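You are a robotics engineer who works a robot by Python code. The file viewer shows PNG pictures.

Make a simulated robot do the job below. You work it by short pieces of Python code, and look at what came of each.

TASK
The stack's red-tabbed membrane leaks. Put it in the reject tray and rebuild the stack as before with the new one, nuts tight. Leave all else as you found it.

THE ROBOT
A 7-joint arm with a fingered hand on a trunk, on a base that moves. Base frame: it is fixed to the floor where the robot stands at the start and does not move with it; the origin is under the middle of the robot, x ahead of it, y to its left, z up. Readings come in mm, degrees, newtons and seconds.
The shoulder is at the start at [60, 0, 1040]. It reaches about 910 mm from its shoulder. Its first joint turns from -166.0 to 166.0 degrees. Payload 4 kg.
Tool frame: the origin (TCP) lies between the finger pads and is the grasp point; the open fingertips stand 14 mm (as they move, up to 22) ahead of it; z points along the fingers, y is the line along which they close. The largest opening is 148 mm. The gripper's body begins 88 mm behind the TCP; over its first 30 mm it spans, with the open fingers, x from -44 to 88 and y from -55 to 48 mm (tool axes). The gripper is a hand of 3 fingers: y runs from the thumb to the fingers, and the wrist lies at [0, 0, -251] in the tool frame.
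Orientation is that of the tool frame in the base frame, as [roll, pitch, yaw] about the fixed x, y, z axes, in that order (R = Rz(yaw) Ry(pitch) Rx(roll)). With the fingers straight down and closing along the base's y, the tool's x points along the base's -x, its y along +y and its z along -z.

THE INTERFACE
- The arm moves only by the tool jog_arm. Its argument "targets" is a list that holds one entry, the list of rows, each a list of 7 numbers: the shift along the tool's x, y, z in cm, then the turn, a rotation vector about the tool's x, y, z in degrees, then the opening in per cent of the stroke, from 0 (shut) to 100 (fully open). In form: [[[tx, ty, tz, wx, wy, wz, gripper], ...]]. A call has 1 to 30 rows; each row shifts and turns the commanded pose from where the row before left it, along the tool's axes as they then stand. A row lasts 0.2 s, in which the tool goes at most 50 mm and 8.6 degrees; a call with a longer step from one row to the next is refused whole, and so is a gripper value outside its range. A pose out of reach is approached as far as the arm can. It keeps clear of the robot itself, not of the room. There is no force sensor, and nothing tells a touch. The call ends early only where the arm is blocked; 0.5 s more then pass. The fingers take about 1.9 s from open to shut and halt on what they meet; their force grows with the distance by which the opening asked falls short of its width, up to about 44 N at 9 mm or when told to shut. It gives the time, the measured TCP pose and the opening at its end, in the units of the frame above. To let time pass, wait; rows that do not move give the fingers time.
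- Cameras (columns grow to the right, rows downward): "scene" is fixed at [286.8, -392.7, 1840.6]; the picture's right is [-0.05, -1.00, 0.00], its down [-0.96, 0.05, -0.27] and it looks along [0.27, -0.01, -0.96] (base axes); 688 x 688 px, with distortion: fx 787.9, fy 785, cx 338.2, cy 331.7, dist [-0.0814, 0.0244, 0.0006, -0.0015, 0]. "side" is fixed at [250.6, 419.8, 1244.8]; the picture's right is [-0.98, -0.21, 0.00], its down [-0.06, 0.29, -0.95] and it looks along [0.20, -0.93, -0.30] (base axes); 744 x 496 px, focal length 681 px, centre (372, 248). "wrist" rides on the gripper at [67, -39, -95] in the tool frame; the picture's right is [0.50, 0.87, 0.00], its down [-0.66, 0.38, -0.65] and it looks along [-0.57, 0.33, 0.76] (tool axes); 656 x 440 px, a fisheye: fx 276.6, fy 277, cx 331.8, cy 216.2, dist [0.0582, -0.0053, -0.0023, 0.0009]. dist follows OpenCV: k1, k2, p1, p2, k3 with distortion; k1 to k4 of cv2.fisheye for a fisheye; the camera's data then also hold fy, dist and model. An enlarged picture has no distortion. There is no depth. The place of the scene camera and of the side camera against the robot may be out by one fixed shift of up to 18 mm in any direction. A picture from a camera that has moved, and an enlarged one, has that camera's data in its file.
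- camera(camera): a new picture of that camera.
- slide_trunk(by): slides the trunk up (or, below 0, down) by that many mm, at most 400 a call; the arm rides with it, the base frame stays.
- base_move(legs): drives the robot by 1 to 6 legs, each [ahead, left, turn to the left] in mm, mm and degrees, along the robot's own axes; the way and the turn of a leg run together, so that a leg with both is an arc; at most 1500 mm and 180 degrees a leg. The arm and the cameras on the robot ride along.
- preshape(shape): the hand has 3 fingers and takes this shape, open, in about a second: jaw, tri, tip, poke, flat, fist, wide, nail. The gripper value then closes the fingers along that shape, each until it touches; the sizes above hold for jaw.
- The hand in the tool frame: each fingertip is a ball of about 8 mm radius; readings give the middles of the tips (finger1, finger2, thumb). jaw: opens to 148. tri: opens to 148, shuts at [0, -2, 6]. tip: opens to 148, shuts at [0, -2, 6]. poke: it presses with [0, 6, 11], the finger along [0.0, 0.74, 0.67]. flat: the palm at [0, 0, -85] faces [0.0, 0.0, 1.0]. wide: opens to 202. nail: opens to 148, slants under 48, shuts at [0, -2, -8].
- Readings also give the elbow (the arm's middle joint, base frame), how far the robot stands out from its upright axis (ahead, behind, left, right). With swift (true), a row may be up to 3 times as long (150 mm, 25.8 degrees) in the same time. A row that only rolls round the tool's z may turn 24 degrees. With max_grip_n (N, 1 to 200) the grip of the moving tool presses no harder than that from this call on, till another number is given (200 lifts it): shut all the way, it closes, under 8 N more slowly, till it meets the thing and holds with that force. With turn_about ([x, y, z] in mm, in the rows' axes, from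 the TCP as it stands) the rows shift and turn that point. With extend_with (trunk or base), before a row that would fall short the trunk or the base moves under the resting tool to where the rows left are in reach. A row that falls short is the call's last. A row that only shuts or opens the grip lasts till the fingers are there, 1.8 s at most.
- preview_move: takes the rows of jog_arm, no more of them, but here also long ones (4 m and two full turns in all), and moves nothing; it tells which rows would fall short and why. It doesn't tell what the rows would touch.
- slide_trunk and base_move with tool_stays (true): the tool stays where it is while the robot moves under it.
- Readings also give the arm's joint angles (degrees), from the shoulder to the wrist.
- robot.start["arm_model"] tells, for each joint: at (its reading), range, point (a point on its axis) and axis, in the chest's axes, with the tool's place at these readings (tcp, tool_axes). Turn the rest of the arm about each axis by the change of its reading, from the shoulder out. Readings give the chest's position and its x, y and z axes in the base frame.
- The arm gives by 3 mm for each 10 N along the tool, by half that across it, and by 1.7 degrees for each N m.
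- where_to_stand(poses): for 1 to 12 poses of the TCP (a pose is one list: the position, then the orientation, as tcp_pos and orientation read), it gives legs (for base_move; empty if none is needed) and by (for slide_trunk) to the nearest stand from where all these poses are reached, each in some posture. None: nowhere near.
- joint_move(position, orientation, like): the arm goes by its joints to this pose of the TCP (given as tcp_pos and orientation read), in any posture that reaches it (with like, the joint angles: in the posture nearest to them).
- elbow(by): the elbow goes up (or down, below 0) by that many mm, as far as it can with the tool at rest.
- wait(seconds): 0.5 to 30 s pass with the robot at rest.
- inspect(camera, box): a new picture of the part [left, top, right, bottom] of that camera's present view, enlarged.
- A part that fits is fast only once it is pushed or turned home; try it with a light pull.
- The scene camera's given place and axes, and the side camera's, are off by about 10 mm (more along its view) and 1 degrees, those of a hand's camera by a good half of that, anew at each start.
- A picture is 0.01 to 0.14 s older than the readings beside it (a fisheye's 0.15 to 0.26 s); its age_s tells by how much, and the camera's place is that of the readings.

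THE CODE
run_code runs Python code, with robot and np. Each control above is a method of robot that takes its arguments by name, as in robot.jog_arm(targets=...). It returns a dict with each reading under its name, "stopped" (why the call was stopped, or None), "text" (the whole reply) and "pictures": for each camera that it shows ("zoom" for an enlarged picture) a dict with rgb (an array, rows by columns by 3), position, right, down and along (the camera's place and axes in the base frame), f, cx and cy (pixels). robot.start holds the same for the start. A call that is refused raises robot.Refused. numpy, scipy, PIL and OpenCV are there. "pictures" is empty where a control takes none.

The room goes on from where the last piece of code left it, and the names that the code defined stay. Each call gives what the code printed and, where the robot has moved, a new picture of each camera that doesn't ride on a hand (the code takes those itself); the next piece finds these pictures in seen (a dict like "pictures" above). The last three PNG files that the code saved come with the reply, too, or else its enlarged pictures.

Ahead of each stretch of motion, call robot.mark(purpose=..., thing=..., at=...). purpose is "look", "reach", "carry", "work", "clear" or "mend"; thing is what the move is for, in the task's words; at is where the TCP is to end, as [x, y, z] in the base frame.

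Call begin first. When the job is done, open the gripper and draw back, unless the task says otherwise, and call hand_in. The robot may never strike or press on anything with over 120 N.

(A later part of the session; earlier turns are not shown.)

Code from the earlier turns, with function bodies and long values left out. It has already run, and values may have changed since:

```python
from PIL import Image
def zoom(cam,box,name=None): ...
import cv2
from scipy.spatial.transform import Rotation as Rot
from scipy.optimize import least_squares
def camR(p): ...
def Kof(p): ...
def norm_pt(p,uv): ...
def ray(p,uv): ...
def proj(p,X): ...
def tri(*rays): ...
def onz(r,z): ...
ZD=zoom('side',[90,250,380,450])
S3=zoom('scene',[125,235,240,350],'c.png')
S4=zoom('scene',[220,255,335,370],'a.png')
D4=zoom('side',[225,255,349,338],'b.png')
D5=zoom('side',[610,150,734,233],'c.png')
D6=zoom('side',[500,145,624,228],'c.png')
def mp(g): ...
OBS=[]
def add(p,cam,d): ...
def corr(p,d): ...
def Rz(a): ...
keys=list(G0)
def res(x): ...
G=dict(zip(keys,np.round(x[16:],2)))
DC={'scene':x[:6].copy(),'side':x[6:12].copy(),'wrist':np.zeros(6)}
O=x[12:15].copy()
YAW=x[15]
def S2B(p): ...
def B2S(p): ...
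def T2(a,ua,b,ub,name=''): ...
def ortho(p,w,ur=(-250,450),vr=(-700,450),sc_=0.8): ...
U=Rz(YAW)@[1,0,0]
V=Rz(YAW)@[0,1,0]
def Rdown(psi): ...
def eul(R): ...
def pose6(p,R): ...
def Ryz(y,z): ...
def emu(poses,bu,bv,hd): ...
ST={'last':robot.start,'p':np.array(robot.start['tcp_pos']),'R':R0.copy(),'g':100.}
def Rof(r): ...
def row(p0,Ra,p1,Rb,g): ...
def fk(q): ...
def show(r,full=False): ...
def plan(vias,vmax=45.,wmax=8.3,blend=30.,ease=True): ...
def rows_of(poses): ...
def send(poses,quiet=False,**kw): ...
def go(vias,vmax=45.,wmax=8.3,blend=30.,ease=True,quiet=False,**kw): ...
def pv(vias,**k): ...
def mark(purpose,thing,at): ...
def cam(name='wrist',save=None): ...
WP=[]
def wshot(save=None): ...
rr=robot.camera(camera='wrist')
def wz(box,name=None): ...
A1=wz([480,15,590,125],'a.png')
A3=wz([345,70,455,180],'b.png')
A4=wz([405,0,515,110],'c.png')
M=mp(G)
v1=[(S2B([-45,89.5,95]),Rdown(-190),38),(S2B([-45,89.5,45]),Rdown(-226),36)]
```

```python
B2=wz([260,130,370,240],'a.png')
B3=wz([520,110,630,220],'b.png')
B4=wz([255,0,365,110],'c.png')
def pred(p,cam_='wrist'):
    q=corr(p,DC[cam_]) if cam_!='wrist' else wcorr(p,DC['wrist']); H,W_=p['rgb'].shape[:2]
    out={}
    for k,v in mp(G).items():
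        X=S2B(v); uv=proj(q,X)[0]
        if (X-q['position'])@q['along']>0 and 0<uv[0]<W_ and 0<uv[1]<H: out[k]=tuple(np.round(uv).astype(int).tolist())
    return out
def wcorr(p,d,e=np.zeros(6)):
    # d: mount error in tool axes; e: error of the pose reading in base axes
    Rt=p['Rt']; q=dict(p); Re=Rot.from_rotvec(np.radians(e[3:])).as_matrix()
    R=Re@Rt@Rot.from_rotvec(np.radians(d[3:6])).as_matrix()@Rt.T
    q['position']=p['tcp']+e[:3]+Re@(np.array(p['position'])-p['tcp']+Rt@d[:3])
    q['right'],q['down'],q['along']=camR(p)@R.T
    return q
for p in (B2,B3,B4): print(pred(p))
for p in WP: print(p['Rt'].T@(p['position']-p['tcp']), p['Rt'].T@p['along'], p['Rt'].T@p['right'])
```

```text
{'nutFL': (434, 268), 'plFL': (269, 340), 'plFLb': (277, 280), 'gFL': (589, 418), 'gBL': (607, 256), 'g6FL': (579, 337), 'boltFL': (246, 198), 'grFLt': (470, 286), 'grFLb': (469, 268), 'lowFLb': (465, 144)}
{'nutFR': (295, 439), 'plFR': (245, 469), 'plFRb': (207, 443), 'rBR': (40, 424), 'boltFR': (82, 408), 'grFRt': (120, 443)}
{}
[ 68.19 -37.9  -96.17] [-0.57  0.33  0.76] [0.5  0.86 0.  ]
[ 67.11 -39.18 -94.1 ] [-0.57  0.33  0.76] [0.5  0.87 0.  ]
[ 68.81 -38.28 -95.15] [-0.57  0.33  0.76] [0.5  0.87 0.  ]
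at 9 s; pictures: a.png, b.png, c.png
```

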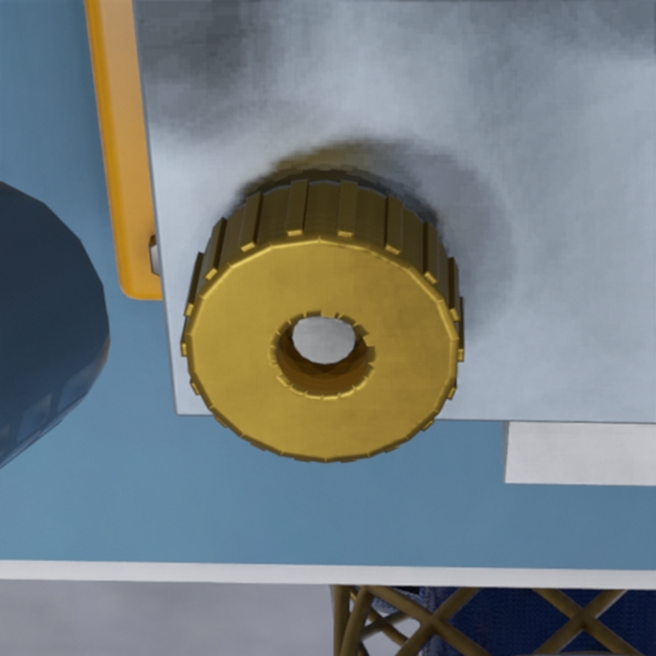

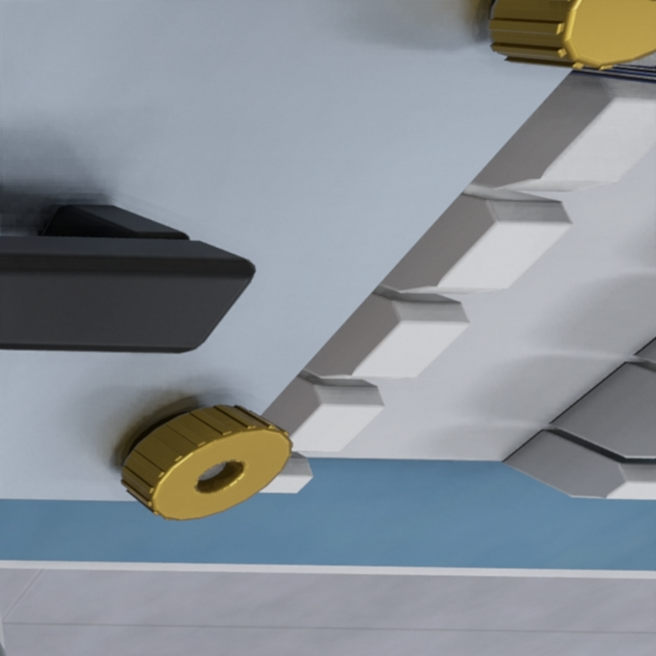

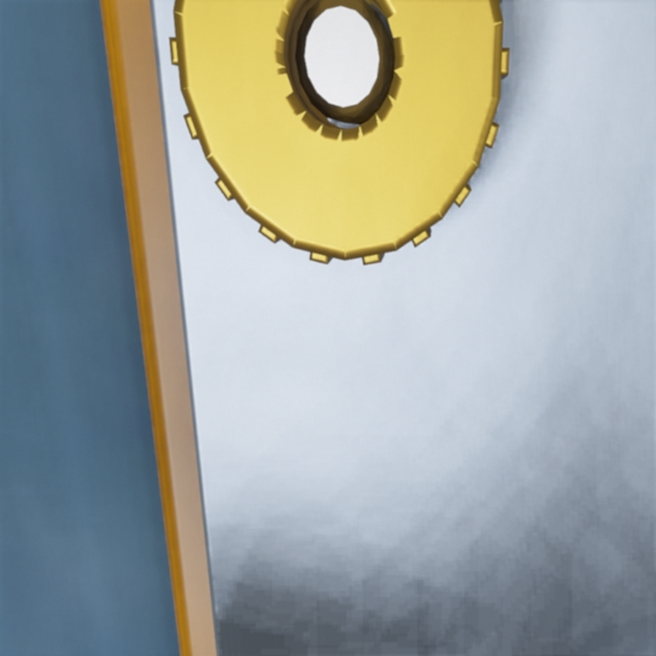

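```python
add(B2,'wrist',dict(nutFL=(323,356),plFL=(177,414),gFL=(505,483)))
add(B3,'wrist',dict(nutFR=(220,476)))
add(B4,'wrist',dict(nutBL=(340,58)))
B5=wz([575,30,656,111],'a.png')
B6=zoom('side',[150,270,274,353],'b.png')
B7=wz([200,140,290,230],'c.png')
```

```text
at 9 s; pictures: a.png, b.png, c.png
```

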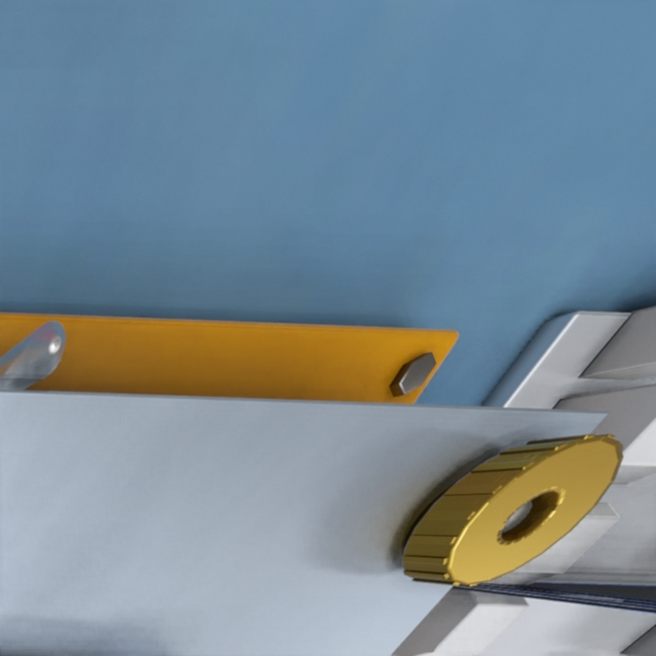

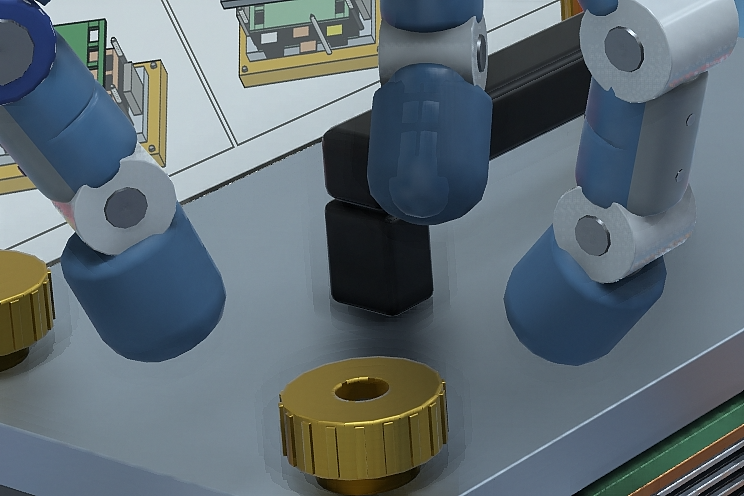

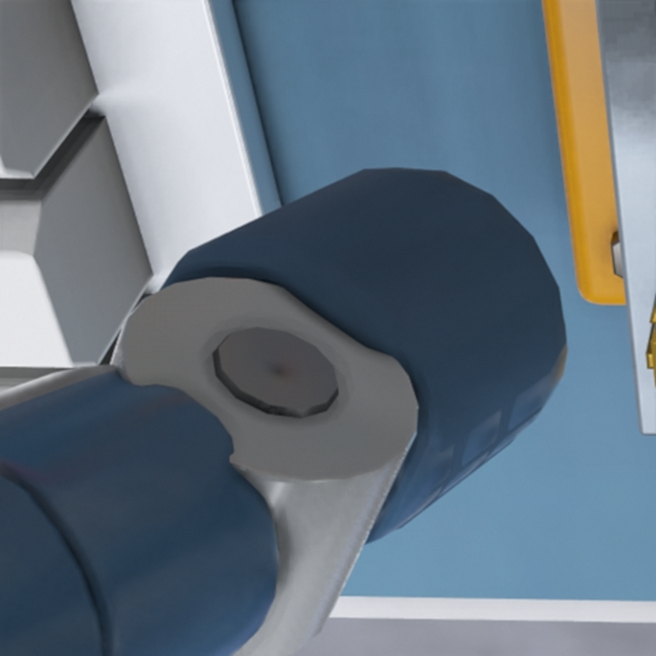

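```python
add(B5,'wrist',dict(nutBR=(532,515),plBR=(606,413),boltBR=(417,374)))
rl=ST['last']; TIPS=[]
def tipobs(p,cam_,i,uv,r=None):
    r=r or ST['last']; TIPS.append((p,cam_,np.array(r['tcp_pos']),Rof(r),np.array(r['fingertips'][i]),np.array(uv,float)))
tipobs(B6,'side',2,(165,302));tipobs(B6,'side',0,(428,166));tipobs(B6,'side',1,(563,306));tipobs(B7,'wrist',2,(435,300))
tipobs(D5,'side',0,(480,362),robot.start);tipobs(D6,'side',1,(165,340),robot.start);tipobs(D6,'side',2,(563,198),robot.start)
def pkey(p): return tuple(np.round(p['tcp'],1))
def BA(verbose=True):
    global G,O,YAW,U,V,PE
    pk=sorted({pkey(p) for p,c,k,uv in OBS if c=='wrist'}|{tuple(np.round(t[2],1)) for t in TIPS}); ng=len(keys)
    def res(x):
        dc={'scene':x[:6],'side':x[6:12],'wrist':x[12:18]}; o=x[18:21]; R=Rz(x[21]); g=dict(zip(keys,x[22:22+ng])); M=mp(g)
        E=dict(zip(pk,x[22+ng:].reshape(-1,6))); r=[];cache={}
        def cc(p,c):
            if id(p) not in cache: cache[id(p)]=wcorr(p,dc[c],E[pkey(p)]) if c=='wrist' else corr(p,dc[c])
            return cache[id(p)]
        for p,c,k,uv in OBS: r+=list((proj(cc(p,c),o+R@np.array(M[k]))[0]-uv)/(2. if c=='wrist' else 1.5))
        for p,c,t,Rt,tp,uv in TIPS:
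            e=E[tuple(np.round(t,1))]; X=t+e[:3]+Rot.from_rotvec(np.radians(e[3:])).as_matrix()@Rt@tp; q=cc(p,c)
            r+=list((proj(q,X)[0]-uv)/(1.2*p['f']/((X-q['position'])@q['along'])))
        for c,d in dc.items(): r+=list(d[:3]/(5 if c=='wrist' else 12))+list(d[3:]/(0.5 if c=='wrist' else 0.8))
        for e in E.values(): r+=list(e[:3]/0.8)+list(e[3:]/0.15)
        return np.array(r)
    x0=np.r_[DC['scene'],DC['side'],DC['wrist'],O,YAW,[G[k] for k in keys],np.zeros(6*len(pk))]
    s=least_squares(res,x0,loss='soft_l1',f_scale=2); x=s.x
    DC['scene'],DC['side'],DC['wrist']=x[:6].copy(),x[6:12].copy(),x[12:18].copy(); O=x[18:21].copy(); YAW=x[21]; G=dict(zip(keys,x[22:22+ng])); U=Rz(YAW)@[1,0,0]; V=Rz(YAW)@[0,1,0]
    PE=dict(zip(pk,x[22+ng:].reshape(-1,6)))
    if verbose:
        print(DC,'O',O,YAW,'rms',np.sqrt(np.mean(s.fun**2)));print({k:round(float(v),2) for k,v in G.items()})
        for i,(p,c,k,uv) in enumerate(OBS):
            e=s.fun[2*i:2*i+2]
            if np.hypot(*e)>2: print(c,k,e)
        print('tips',s.fun[2*len(OBS):2*len(OBS)+2*len(TIPS)])
        print('sd',np.sqrt(np.diag(np.linalg.inv(s.jac.T@s.jac)))[12:22]); print(PE)
BA()
print(B2S(ST['last']['tcp_pos']),B2S(ST['p']))
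```

```text
{'scene': array([ 3.23, 10.46,  1.35,  0.06,  0.28, -0.23]), 'side': array([ 8.36, -4.77, -2.26,  0.48,  0.31,  0.49]), 'wrist': array([ 6.16, -1.5 , -0.67,  0.25,  0.22, -0.1 ])} O [ 558.33 -243.03  941.2 ] -17.142398860253877 rms 0.5317288259373933
{'nu': 44.85, 'nv': 89.3, 'nh': 15.26, 'pu': 63.4, 'pv': 106.24, 'pt': 11.61, 'tu': 88.4, 'lu': 64.84, 'lv': 84.65, 'g0': 41.04, 'g1': 68.62, 'c0': 13.69, 'wg': -19.99, 'wc': -17.44, 'wr': -22.18, 'wg6': -38.06, 'wc2': -40.83, 'pinu': 69.53, 'pinv': 26.8, 'pinw': 4.31, 'bu': 79.64, 'bv': 114.48, 'bw': -57.98, 'wgt': -13.11, 'wgb': -17.03, 'wlb': -46.74}
side gBR [-2.79 -0.08]
scene rFL [ 0.08 -2.08]
scene grFRt [-0.27  2.01]
tips [ 0.25  0.14 -0.75  0.75 -1.22 -1.14  0.24  0.99 -1.01 -0.09  0.88  0.09  0.46  0.62]
sd [0.88 0.82 0.81 0.19 0.14 0.28 0.81 0.76 0.91 0.27]
{(np.float64(176.7), np.float64(-272.4), np.float64(1091.3)): array([ 0.19,  0.02,  0.33, -0.01, -0.  ,  0.01]), (np.float64(402.8), np.float64(-245.3), np.float64(1088.3)): array([ 0.07,  0.16, -0.47, -0.05,  0.05, -0.07]), (np.float64(540.6), np.float64(-151.2), np.float64(983.1)): array([-0.32, -0.2 ,  0.13, -0.08, -0.06,  0.07])}
[-44.01  82.53  41.9 ] [-42.46  80.96  43.3 ]
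at 9 s; pictures: none, as the robot has not moved
```

```python
BIAS=np.array([-1.7,1.4,-1.3])   # actual minus commanded, stack axes
def C(p): return S2B(np.array(p,float)-BIAS)
def grip(g,n=1,**kw): return send([(ST['p'],ST['R'],g)]*n,**kw)
def centre(r):
    t=np.array(r['fingertips']); A=2*(t[1:,:2]-t[0,:2]); b=(t[1:,:2]**2).sum(1)-(t[0,:2]**2).sum(); c=np.linalg.solve(A,b)
    return Rz(YAW).T@Rof(r)@np.r_[c,0],np.linalg.norm(t[0,:2]-c),t[:,2]
NUT={'FL':(-44.9,89.4),'FR':(-44.9,-89.4),'BL':(44.9,89.4),'BR':(44.9,-89.4)}
n=NUT['FL']
ST['g']=30
go([(C([*n,34]),Rdown(-250),None),(C([*n,17]),Rdown(-254),None)],vmax=14,blend=8)
mark('work','front left nut (unscrew)',S2B([*n,17]))
r=grip(0,max_grip_n=40)
print(centre(r))
zoom('side',[150,290,274,373],'a.png')
E1=wz([270,160,380,270],'b.png')
```

```text
t 10.0 tcp [542.3, -146.5, 958.7] S [-43.77  87.52  17.5 ] ori [179.7, 0.1, -74.0] w 44.3 stopped None
   tips [[25.2, 15.2, 5.4], [-26.1, 15.3, 5.3], [0.3, -30.7, 6.1]] q [-4.8, 10.9, 10.4, 113.9, -2.4, 55.6, 163.1]
   err S [-0.57 -0.48 -0.8 ] ang [-0.08  0.31  0.  ]
t 11.9 tcp [544.0, -146.0, 957.6] S [-42.29  88.5   16.4 ] ori [179.7, 0.1, -74.0] w 22.2 stopped None
   tips [[14.7, 5.3, 3.8], [-13.7, 10.6, 5.2], [0.1, -17.2, 3.9]] q [-4.8, 11.0, 10.4, 114.0, -2.4, 55.4, 163.1]
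   err S [ 0.91  0.5  -1.9 ] ang [-0.08  0.31  0.  ]
(array([-0.2 ,  1.14, -0.  ]), np.float64(16.78584688902233), array([3.8, 5.2, 3.9]))
at 12 s; pictures: scene, side, a.png, b.png
```

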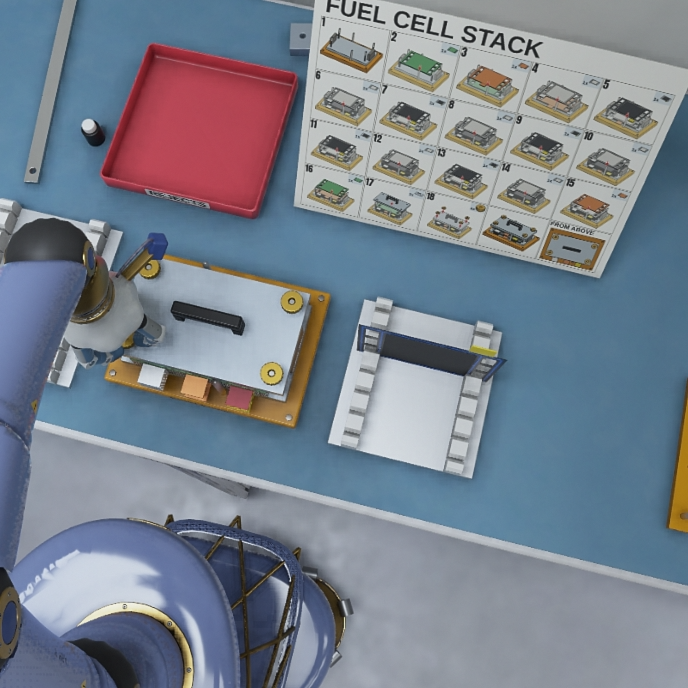

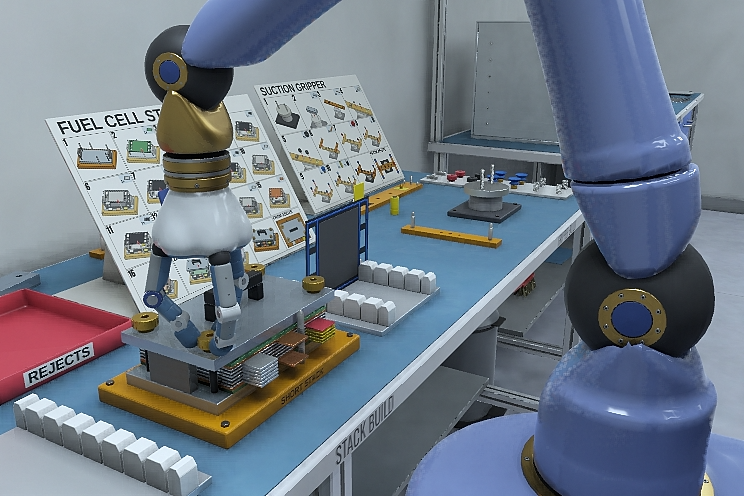

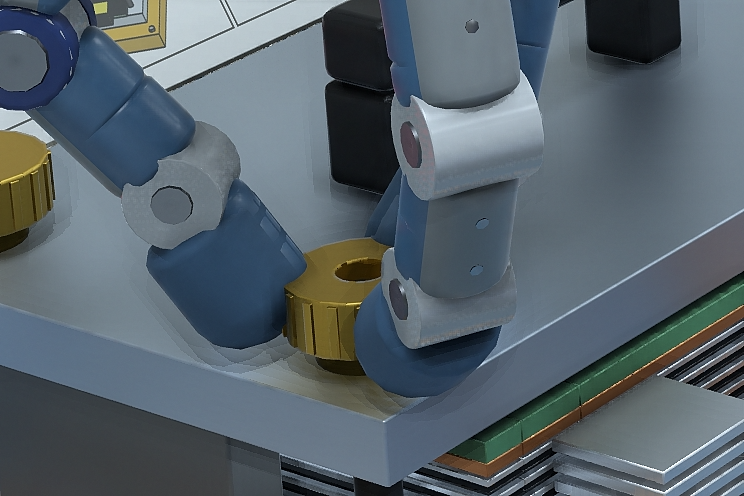

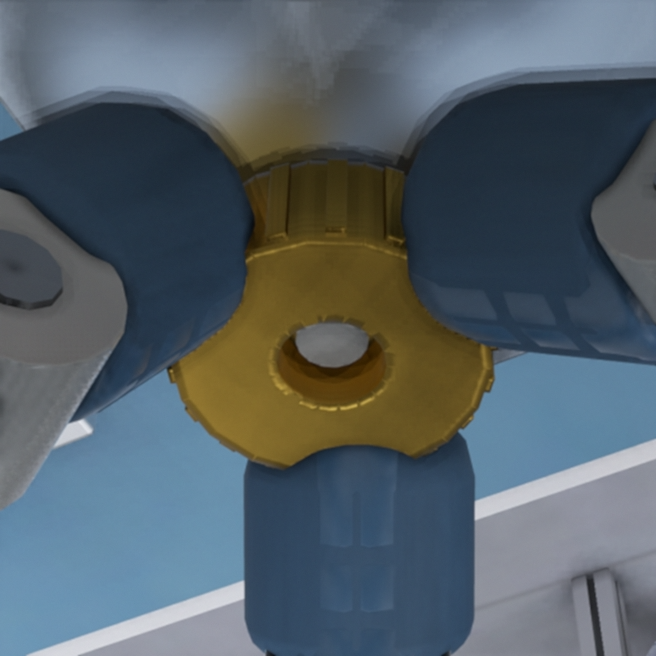

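```python
def psi_of(R): return np.degrees(np.arctan2(-R[0,1],R[1,1]))
def roll_poses(deg,p=None,R=None,g=None,step=23.5,soft0=True,soft1=True):
    p=ST['p'] if p is None else p; R=ST['R'] if R is None else R; g=ST['g'] if g is None else g
    m=1
    while True:
        w=np.ones(m)
        if m>=3:
            if soft0: w[0]=.45
            if soft1: w[-1]=.45
        if w.sum()*step>=abs(deg): break
        m+=1
    return [(p,R@Rz(-a),g) for a in np.cumsum(w)/w.sum()*deg]
r=send(roll_poses(325))
print(centre(r))
zoom('side',[150,290,274,373],'a.png')
E2=wz([270,160,380,270],'b.png')
```

```text
t 15.3 tcp [544.0, -147.5, 958.2] S [-41.85  87.07  17.  ] ori [-180.0, 0.1, -109.0] w 22.2 stopped None
   tips [[11.5, 9.1, 3.3], [-17.2, 8.8, 4.8], [0.2, -14.3, 4.8]] q [37.1, 18.6, 59.6, 114.1, -18.9, 57.6, -146.6]
   err S [ 1.35 -0.93 -1.3 ] ang [ 0.1 -0.   0. ]
(array([-1.47,  2.82,  0.  ]), np.float64(16.140135417440973), array([3.3, 4.8, 4.8]))
at 15 s; pictures: scene, side, a.png, b.png
```

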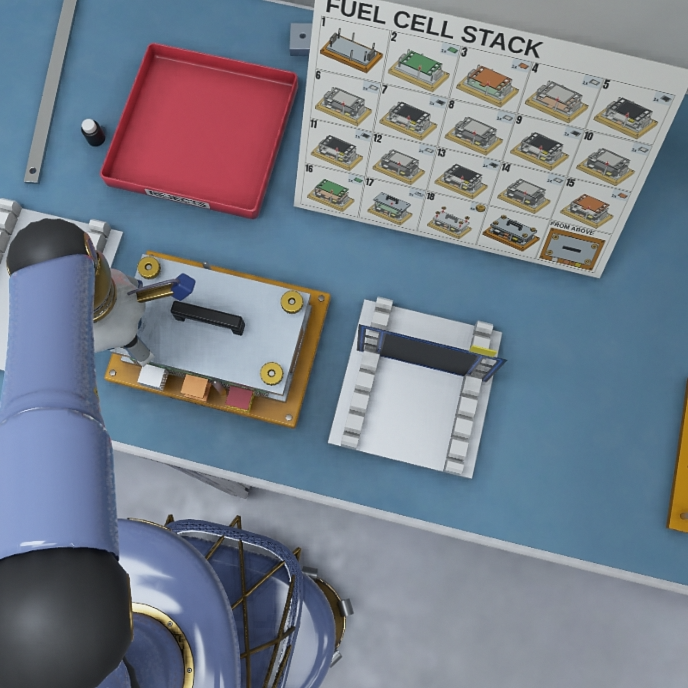

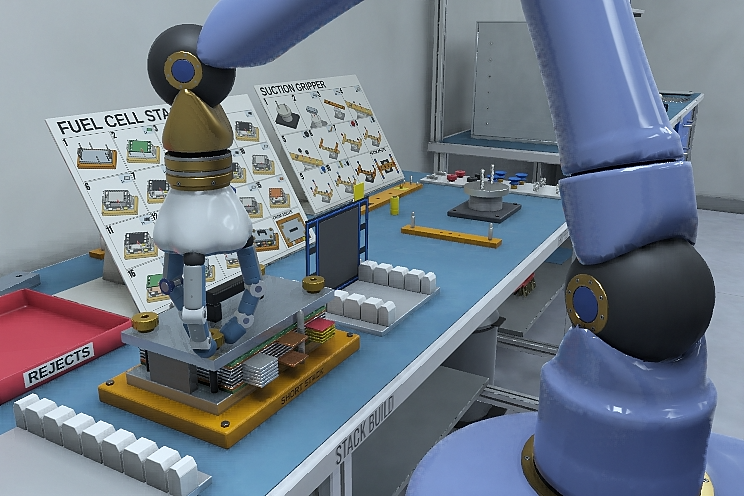

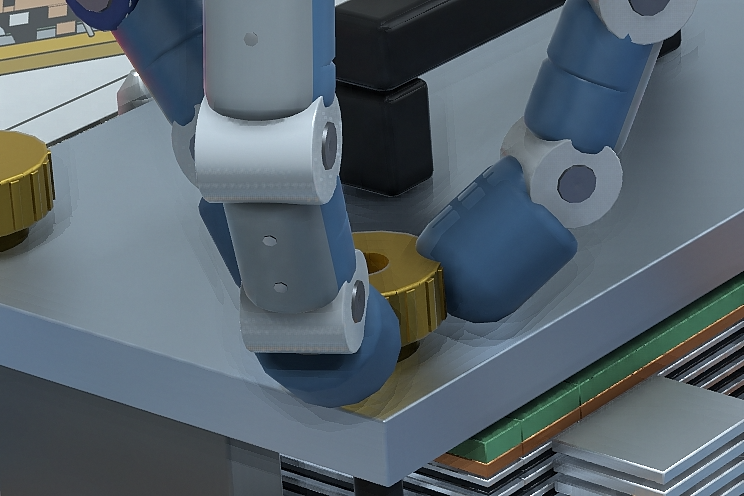

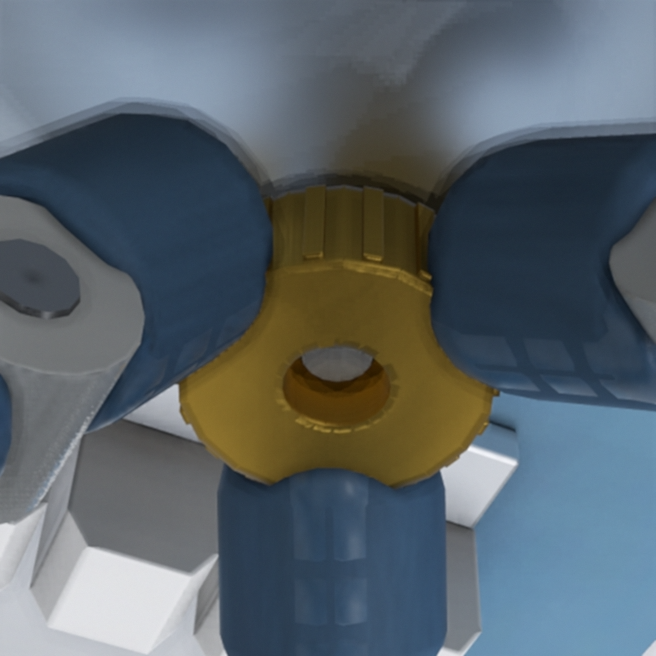

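```python
def in_tool(p,uv,ztool):
    """ray of a wrist picture cut with a plane z=const, all in tool axes (nominal mount + calibration)"""
    o,d=ray(p,uv); d=p['Rt'].T@d
    return cut(d,ztool)
CAM0=np.array([67.,-39,-95])
def wray(p,uv):
    n=norm_pt(p,uv)[0]; return CAM0+DC['wrist'][:3], RCT@np.array([n[0],n[1],1.])
def setRCT():
    global RCT
    Ms=[Rot.from_matrix(q['Rt'].T@camR(q).T) for q in WP]
    RCT=Rot.from_rotvec(np.radians(DC['wrist'][3:])).as_matrix()@Rot.concatenate(Ms).mean().as_matrix()
setRCT()
def wz_tool(p,uv,z): return onz(wray(p,uv),z)
for p,uv,zt in ((E1,(332,365),17-15.26),(E2,(338,388),17-16.6)):
    X=wz_tool(p,uv,zt); print(X,'nut rel. TCP in S',Rz(YAW).T@p['Rt']@X)
print(ST['last']['text'])
```

```text
[-3.28  0.11  1.74] nut rel. TCP in S [-1.89  2.68 -1.73]
[-4.15  1.18  0.4 ] nut rel. TCP in S [-1.05  4.18 -0.39]
clock: 15.3
tcp_pos: [544.0, -147.5, 958.2]
orientation: [-180.0, 0.1, -109.0]
gripper_width: 22.2
shape: jaw
fingertips: [[11.5, 9.1, 3.3], [-17.2, 8.8, 4.8], [0.2, -14.3, 4.8]]
joint angles: [37.1, 18.6, 59.6, 114.1, -18.9, 57.6, -146.6]
elbow: [259.0, -207.2, 1355.8]
joints allow a turn about the tool's z of: [330.0, -70.0]
trunk travel left (down, up): [-475.0, 115.0]
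robot x, y, heading: [104.7, -108.3, -17.0]
stands out: [497.0, 312.0, 315.0, 319.0]
chest position: [101.7, -108.6, 1040.6]
chest axes: [[0.9552, -0.296, -0.0006], [0.296, 0.9552, 0.0004], [0.0004, -0.0005, 1.0]]
at 15 s; pictures: none, as the robot has not moved
```

```python
BIAS=np.array([-0.2,-0.9,-1.3])
send([(C([*n,18.3]),ST['R'],28)]*3)
F0=wz([270,160,380,270],'a.png')
send(roll_poses(-160))
F1=wz([270,160,380,270],'b.png')
send(roll_poses(-165))
F2=wz([270,160,380,270],'c.png')
F3=zoom('side',[150,290,274,373])
```

```text
t 16.8 tcp [541.8, -143.9, 960.5] S [-45.01  89.86  19.3 ] ori [-179.9, 0.1, -109.2] w 42.8 stopped None
   tips [[25.1, 13.9, 5.5], [-24.6, 13.8, 6.7], [-0.3, -29.6, 5.6]] q [37.1, 18.2, 59.9, 114.3, -18.6, 57.8, -146.4]
   err S [-0.31 -0.44 -0.3 ] ang [ 0.1 -0.1 -0.2]
t 18.8 tcp [542.2, -144.4, 960.3] S [-44.48  89.5   19.1 ] ori [180.0, 0.4, 91.0] w 42.8 stopped None
   tips [[24.9, 13.9, 6.0], [-24.8, 14.7, 6.5], [-0.3, -29.6, 5.6]] q [12.0, 11.8, 29.6, 114.2, -7.3, 55.7, 3.0]
   err S [ 0.22 -0.8  -0.5 ] ang [-0.38 -0.12  0.  ]
t 21.1 tcp [541.7, -144.2, 960.5] S [-45.02  89.54  19.3 ] ori [179.9, 0.0, -74.1] w 42.8 stopped None
   tips [[24.9, 13.9, 6.0], [-24.8, 14.7, 6.5], [-0.3, -29.6, 5.6]] q [-4.2, 10.6, 11.2, 114.1, -2.6, 55.7, 163.6]
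   err S [-0.32 -0.76 -0.3 ] ang [-0.05  0.08 -0.1 ]
at 21 s; pictures: scene, side, a.png, b.png, c.png
```

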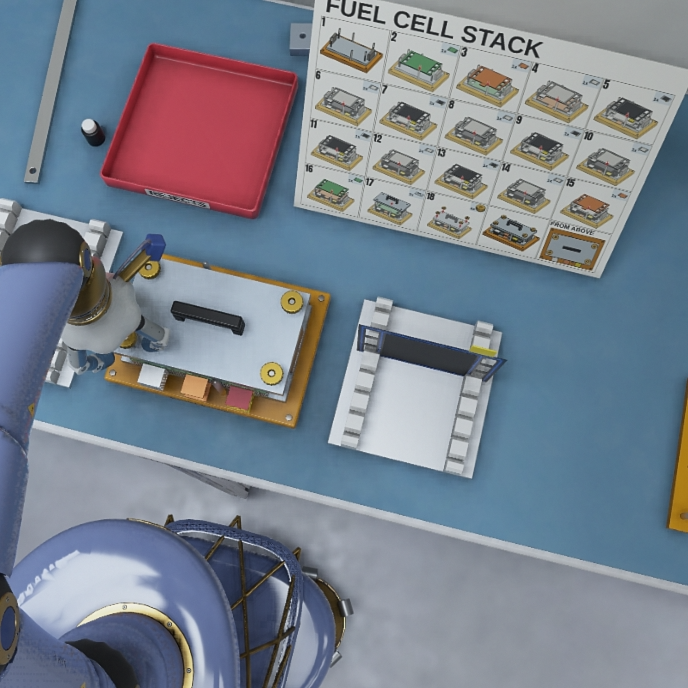

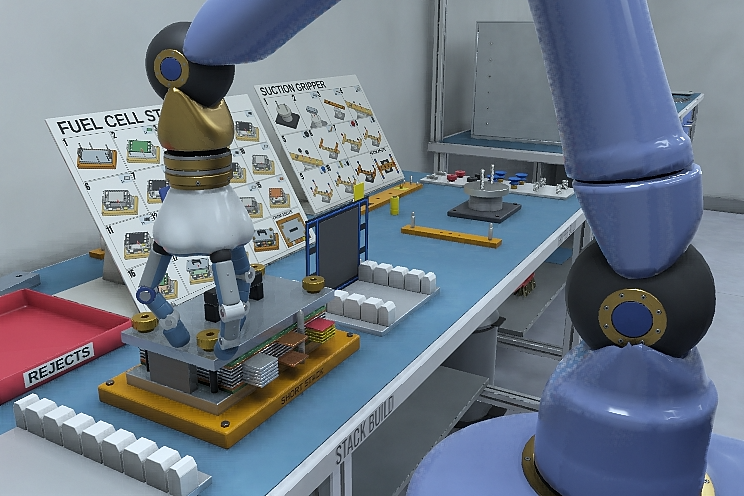

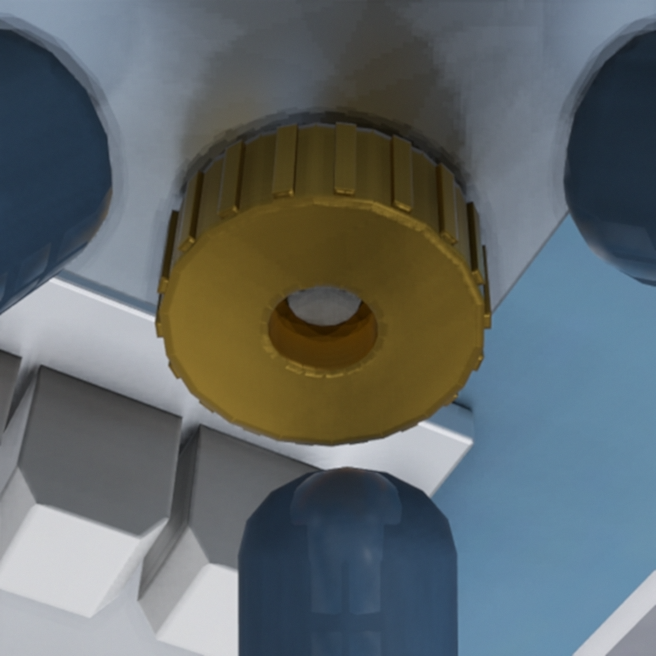

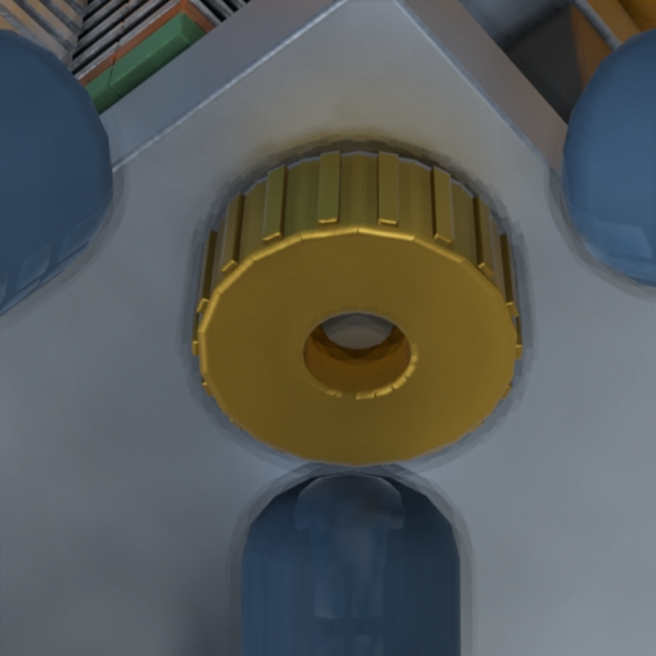

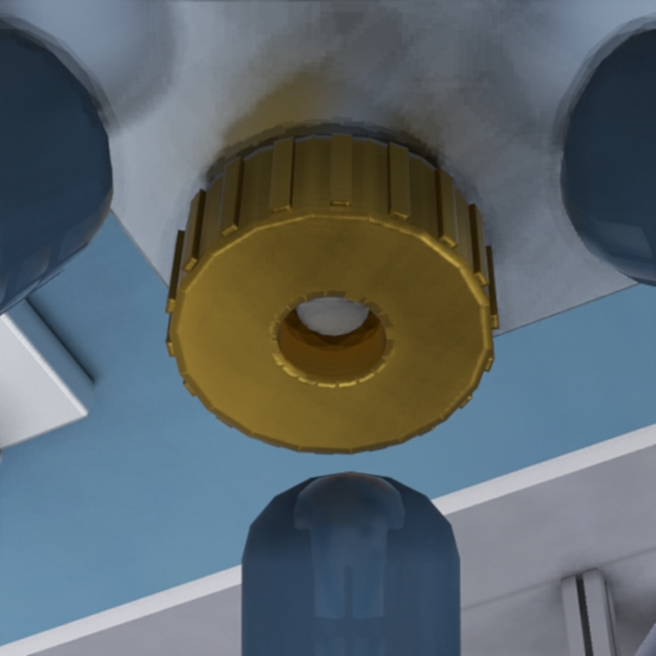

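```python
A=[];b=[]
for p,uv in ((F0,(322,328)),(F1,(358,353)),(F2,(333,338))):
    X=wz_tool(p,uv,19.2-16.6); Mx=(p['cR'].T@Rz(YAW))[:2,:2]; print(X)
    A.append(np.c_[np.eye(2),Mx]); b.append(X[:2])
sol=np.linalg.lstsq(np.vstack(A),np.concatenate(b),rcond=None); print(sol[0],sol[1])
Image.fromarray(F3['rgb']).save('a.png')
```

```text
[-0.91 -2.16  2.6 ]
[-1.76  1.65  2.6 ]
[-1.38 -0.88  2.6 ]
[-1.45 -0.01  1.52  0.01] [1.56]
at 21 s; pictures: a.png
```

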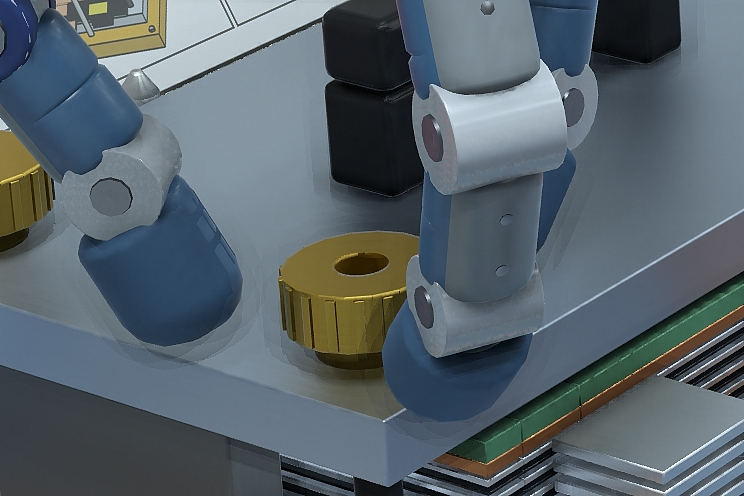

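```python
DC['wrist'][0]+=1.45
BIAS=np.array([-1.3,-0.9,-0.6])
def stroke(n,w,deg=325,pull=2.5,force=30):
    ps=[(C([*n,w]),ST['R'],ST['g']),(C([*n,w]),ST['R'],0)]
    ps+=roll_poses(deg,p=ps[-1][0],R=ST['R'],g=0)
    if pull: ps+=[(C([*n,w+pull]),ps[-1][1],0)]
    return send(ps,max_grip_n=force)
r=stroke(n,18.8,pull=3.5); print(centre(r))
zoom('side',[150,290,274,373],'a.png')
E3=wz([270,160,380,270],'b.png')
```

```text
t 26.2 tcp [542.2, -143.9, 960.4] S [-44.63  89.98  19.2 ] ori [179.9, -0.2, -109.1] w 22.3 stopped None
   tips [[13.6, 7.8, 5.5], [-13.7, 8.7, 5.0], [-0.1, -18.1, 5.5]] q [36.6, 18.3, 59.7, 113.9, -18.7, 58.2, -146.2]
   err S [-1.03 -0.32 -3.7 ] ang [-0.2   0.11 -0.1 ]
(array([ 1.4 ,  0.32, -0.  ]), np.float64(16.717071695743552), array([5.5, 5. , 5.5]))
at 26 s; pictures: scene, side, a.png, b.png
```

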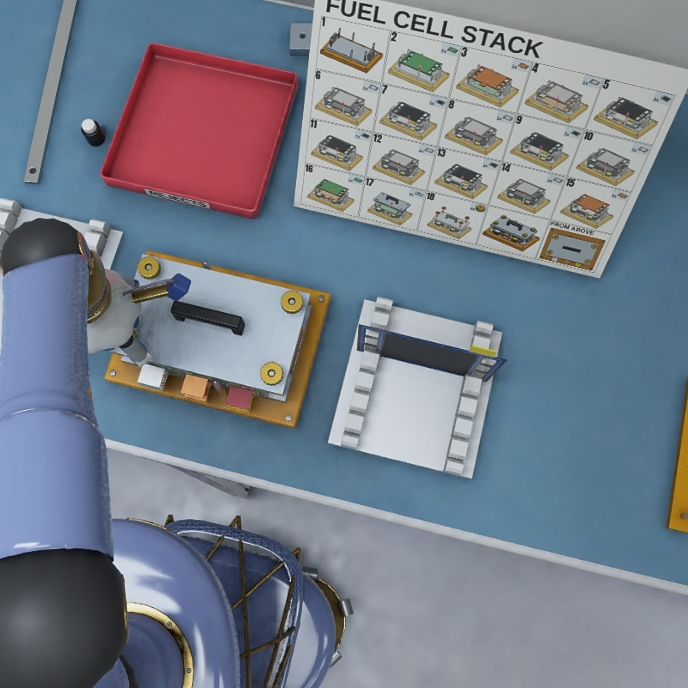

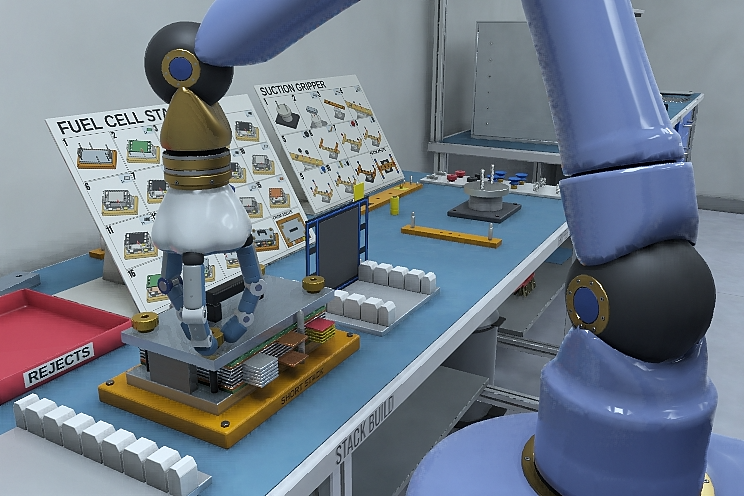

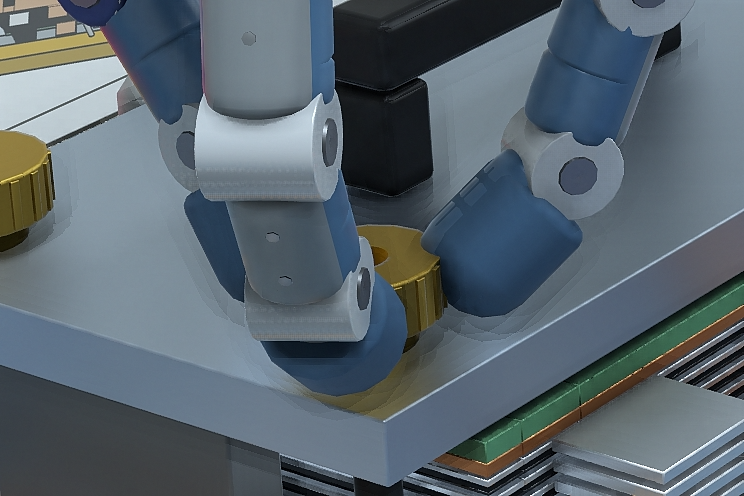

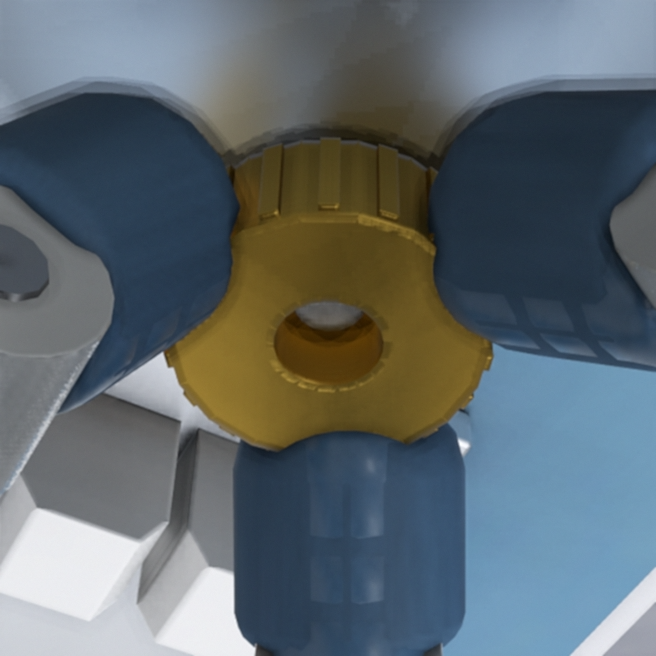

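```python
def unwind(n,w,deg=-325,g=28):
    ps=[(C([*n,w]),ST['R'],g)]*2
    return send(ps+roll_poses(deg,p=ps[0][0],R=ST['R'],g=g),quiet=True)
ims=[]
k=2
while k<5:
    w=17.3+1.33*k
    unwind(n,w)
    r=stroke(n,w,pull=4.5); k+=1
    ez=r['tcp_pos'][2]-ST['p'][2]; print(k,ez,centre(r))
    ims.append(zoom('side',[180,310,242,360])['rgb'])
    if ez>-2.0: break
Image.fromarray(np.hstack([cv2.resize(i,None,fx=.6,fy=.6) for i in ims])).save('a.png')
E3=wz([270,160,380,270],'b.png')
```

```text
t 34.9 tcp [544.6, -143.4, 962.2] S [-42.48  91.16  21.  ] ori [179.8, -0.4, -108.8] w 20.4 stopped None
   tips [[14.2, 9.2, 4.4], [-13.7, 9.0, 4.5], [-0.4, -17.2, 5.4]] q [36.4, 18.3, 59.6, 113.7, -18.9, 58.5, -146.4]
   err S [ 1.12  0.86 -4.06] ang [-0.39  0.21  0.2 ]
3 -4.0631852115840275 (array([ 0.35, -0.33,  0.  ]), np.float64(16.85544058232114), array([4.4, 4.5, 5.4]))
t 43.6 tcp [544.6, -143.1, 963.0] S [-42.57  91.45  21.8 ] ori [-180.0, -0.1, -108.8] w 21.4 stopped None
   tips [[16.0, 8.9, 5.4], [-12.7, 9.3, 4.3], [0.3, -15.4, 4.8]] q [36.3, 17.8, 59.1, 113.5, -18.1, 58.4, -147.1]
   err S [ 1.03  1.15 -4.59] ang [-0.1  0.   0.2]
4 -4.593185211584114 (array([-1.07, -1.51,  0.  ]), np.float64(16.468879548904837), array([5.4, 4.3, 4.8]))
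t 53.4 tcp [543.4, -143.7, 967.2] S [-43.54  90.52  26.  ] ori [-179.9, -0.3, -108.9] w 0.8 stopped None
   tips [[6.8, -13.8, -3.5], [17.0, 5.4, -8.0], [0.1, 5.2, -3.5]] q [36.1, 17.3, 59.0, 113.2, -17.7, 59.0, -147.2]
   err S [ 0.06  0.22 -1.72] ang [-0.3  -0.09  0.1 ]
5 -1.7231852115841093 (array([ 2.2 , -8.71,  0.05]), np.float64(11.47957990362518), array([-3.5, -8. , -3.5]))
at 54 s; pictures: scene, side, a.png, b.png
```

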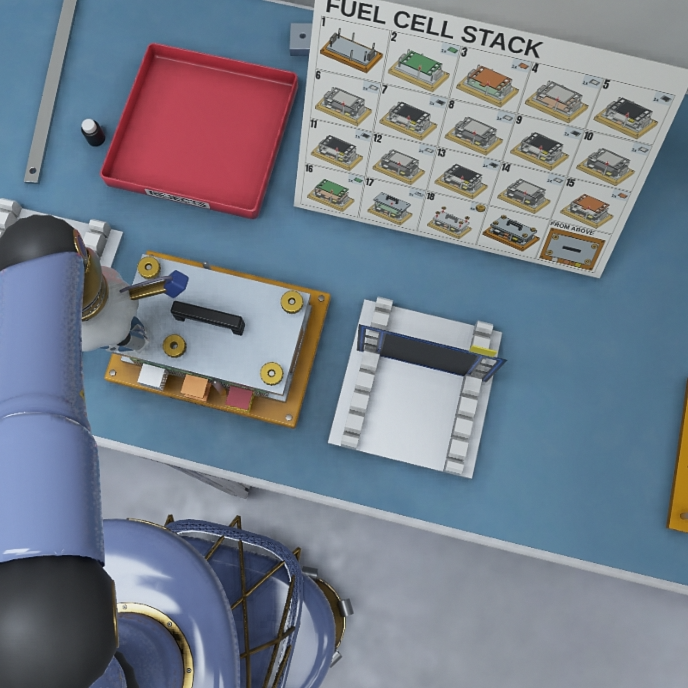

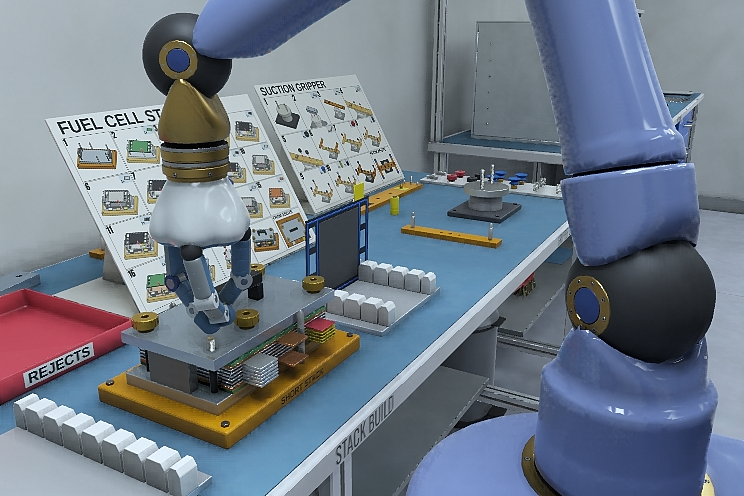

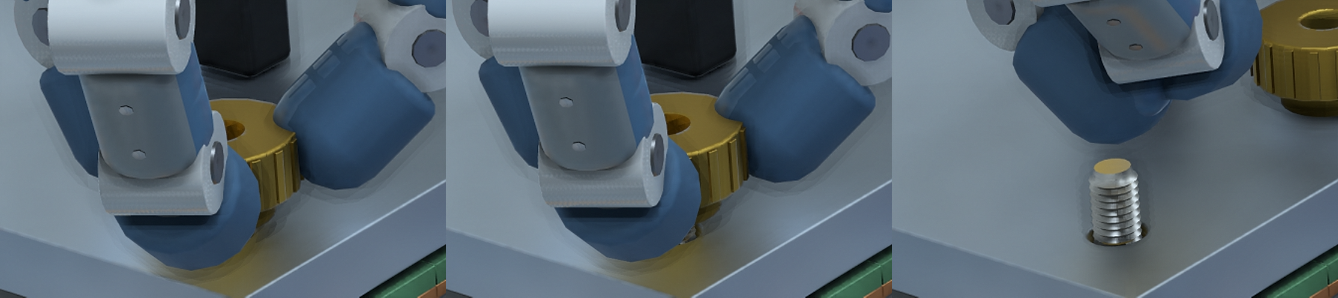

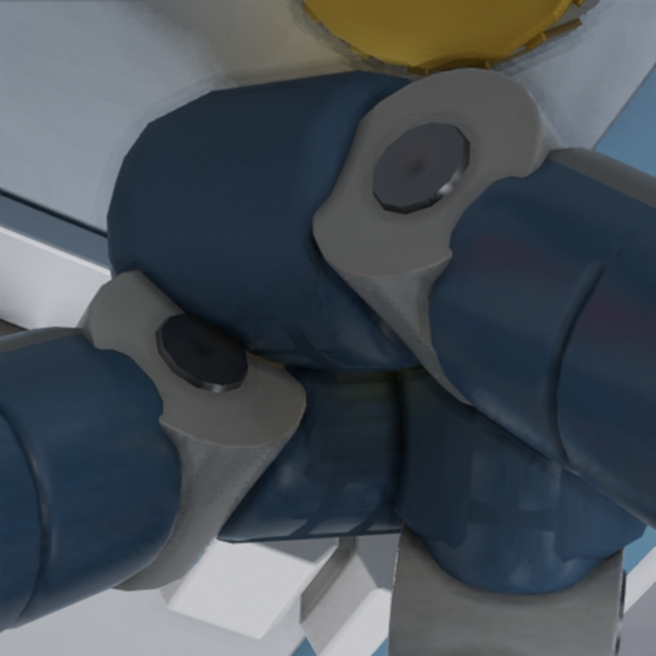

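```python
Z1=zoom('scene',[110,290,225,405],'a.png')
Z2=zoom('side',[165,290,289,373],'b.png')
print(ST['last']['text'])
```

```text
clock: 53.4
tcp_pos: [543.4, -143.7, 967.2]
orientation: [-179.9, -0.3, -108.9]
gripper_width: 0.8
shape: jaw
fingertips: [[6.8, -13.8, -3.5], [17.0, 5.4, -8.0], [0.1, 5.2, -3.5]]
joint angles: [36.1, 17.3, 59.0, 113.2, -17.7, 59.0, -147.2]
elbow: [253.9, -202.0, 1355.1]
joints allow a turn about the tool's z of: [330.0, -70.0]
trunk travel left (down, up): [-475.0, 115.0]
robot x, y, heading: [104.7, -108.2, -17.0]
stands out: [490.0, 312.0, 315.0, 319.0]
chest position: [101.8, -107.7, 1039.3]
chest axes: [[0.9553, -0.2958, 0.0], [0.2958, 0.9553, -0.0001], [0.0001, 0.0001, 1.0]]
at 54 s; pictures: a.png, b.png
```

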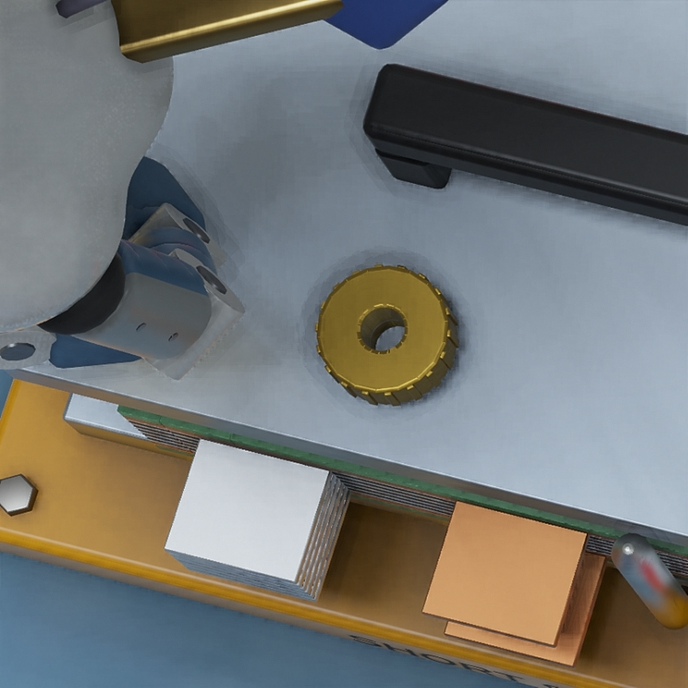

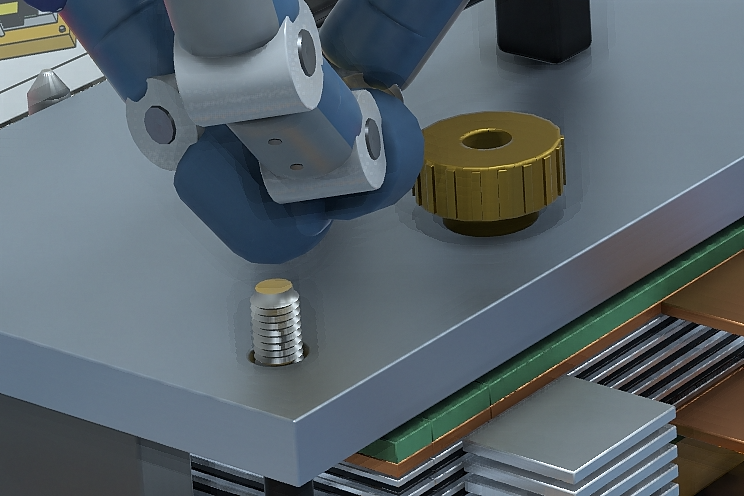

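```python
def T2(a,ua,b,ub,name=''):
    X,e=tri(ray(corr(a,DC['scene']),ua),ray(corr(b,DC['side']),ub)); print(name,X,'S',B2S(X),np.array(e)); return B2S(X)
def onw(p,c,uv,w):
    q=wcorr(p,DC['wrist']) if c=='wrist' else corr(p,DC[c]); return B2S(onz(ray(q,uv),O[2]+w))
def heightat(p,c,uv,uvS):
    q=corr(p,DC[c]); o,d=ray(q,uv); X=S2B([*uvS,0]); t=((X-o)[:2]@d[:2])/(d[:2]@d[:2]); return B2S(o+t*d)
nl=T2(Z1,(382,327),Z2,(486,139),'loose nut')
print('stud top',heightat(Z2,'side',(274,286),NUT['FL']),'hole',onw(Z2,'side',(249,355),0),onw(Z2,'side',(310,353),0))
print('stud sides',heightat(Z2,'side',(252,320),NUT['FL']),heightat(Z2,'side',(301,320),NUT['FL']))
print('nut sides',onw(Z1,'scene',(318,327),15),onw(Z1,'scene',(447,329),15))
for uv in ((382,64),(364,127)): print('handle',onw(Z1,'scene',uv,30))
print(T2(S3,(293,399),ZD,(298,104),'handle corner'))
print(T2(S4,(133,374),D4,(170,90),'handle corner BR'))
print(T2(S4,(113,435),D4,(220,100),'handle corner FR'))
```

```text
loose nut [ 528.48 -202.2   956.41] S [-40.56  30.23  15.21] [0.09 0.09]
stud top [-44.91  89.39  12.22] hole [-40.96  92.24   0.  ] [-49.15  86.69   0.  ]
stud sides [-42.12  92.11   6.56] [-47.72  86.71   5.64]
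nut sides [-43.5   42.52  15.  ] [-37.7   17.85  15.  ]
handle [ 7.47 42.13 30.  ]
handle [-5.72 41.68 30.  ]
handle corner [ 575.28 -205.85  974.97] S [ 5.24 40.52 33.76] [0.18 0.18]
[ 5.24 40.52 33.76]
handle corner BR [ 552.29 -284.45  973.9 ] S [  6.44 -41.35  32.69] [0.03 0.03]
[  6.44 -41.35  32.69]
handle corner FR [ 540.27 -280.36  974.21] S [ -6.25 -40.99  33.  ] [0.15 0.15]
[ -6.25 -40.99  33.  ]
at 54 s; pictures: none, as the robot has not moved
```

```python
BIAS=np.array([0.,0.,-0.8])
mark('mend','front left nut (pick it up from the top plate)',S2B([nl[0],nl[1],17]))
ST['g']=28
send([(C([-45,89.4,31]),ST['R'],28),(C([-45,89.4,35]),ST['R'],28),(C([-45,88,36]),ST['R'],28)],max_grip_n=8)
```

```text
t 54.6 tcp [540.7, -145.6, 977.6] S [-45.56  87.91  36.4 ] ori [-179.9, -0.3, -109.0] w 41.9 stopped None
   tips [[24.0, 14.4, 5.8], [-23.9, 13.9, 5.8], [0.1, -27.7, 5.6]] q [37.7, 15.7, 59.8, 112.7, -16.0, 60.3, -149.0]
   err S [-0.56 -0.09 -0.4 ] ang [-0.3  -0.09  0.  ]
at 55 s; pictures: scene, side
```

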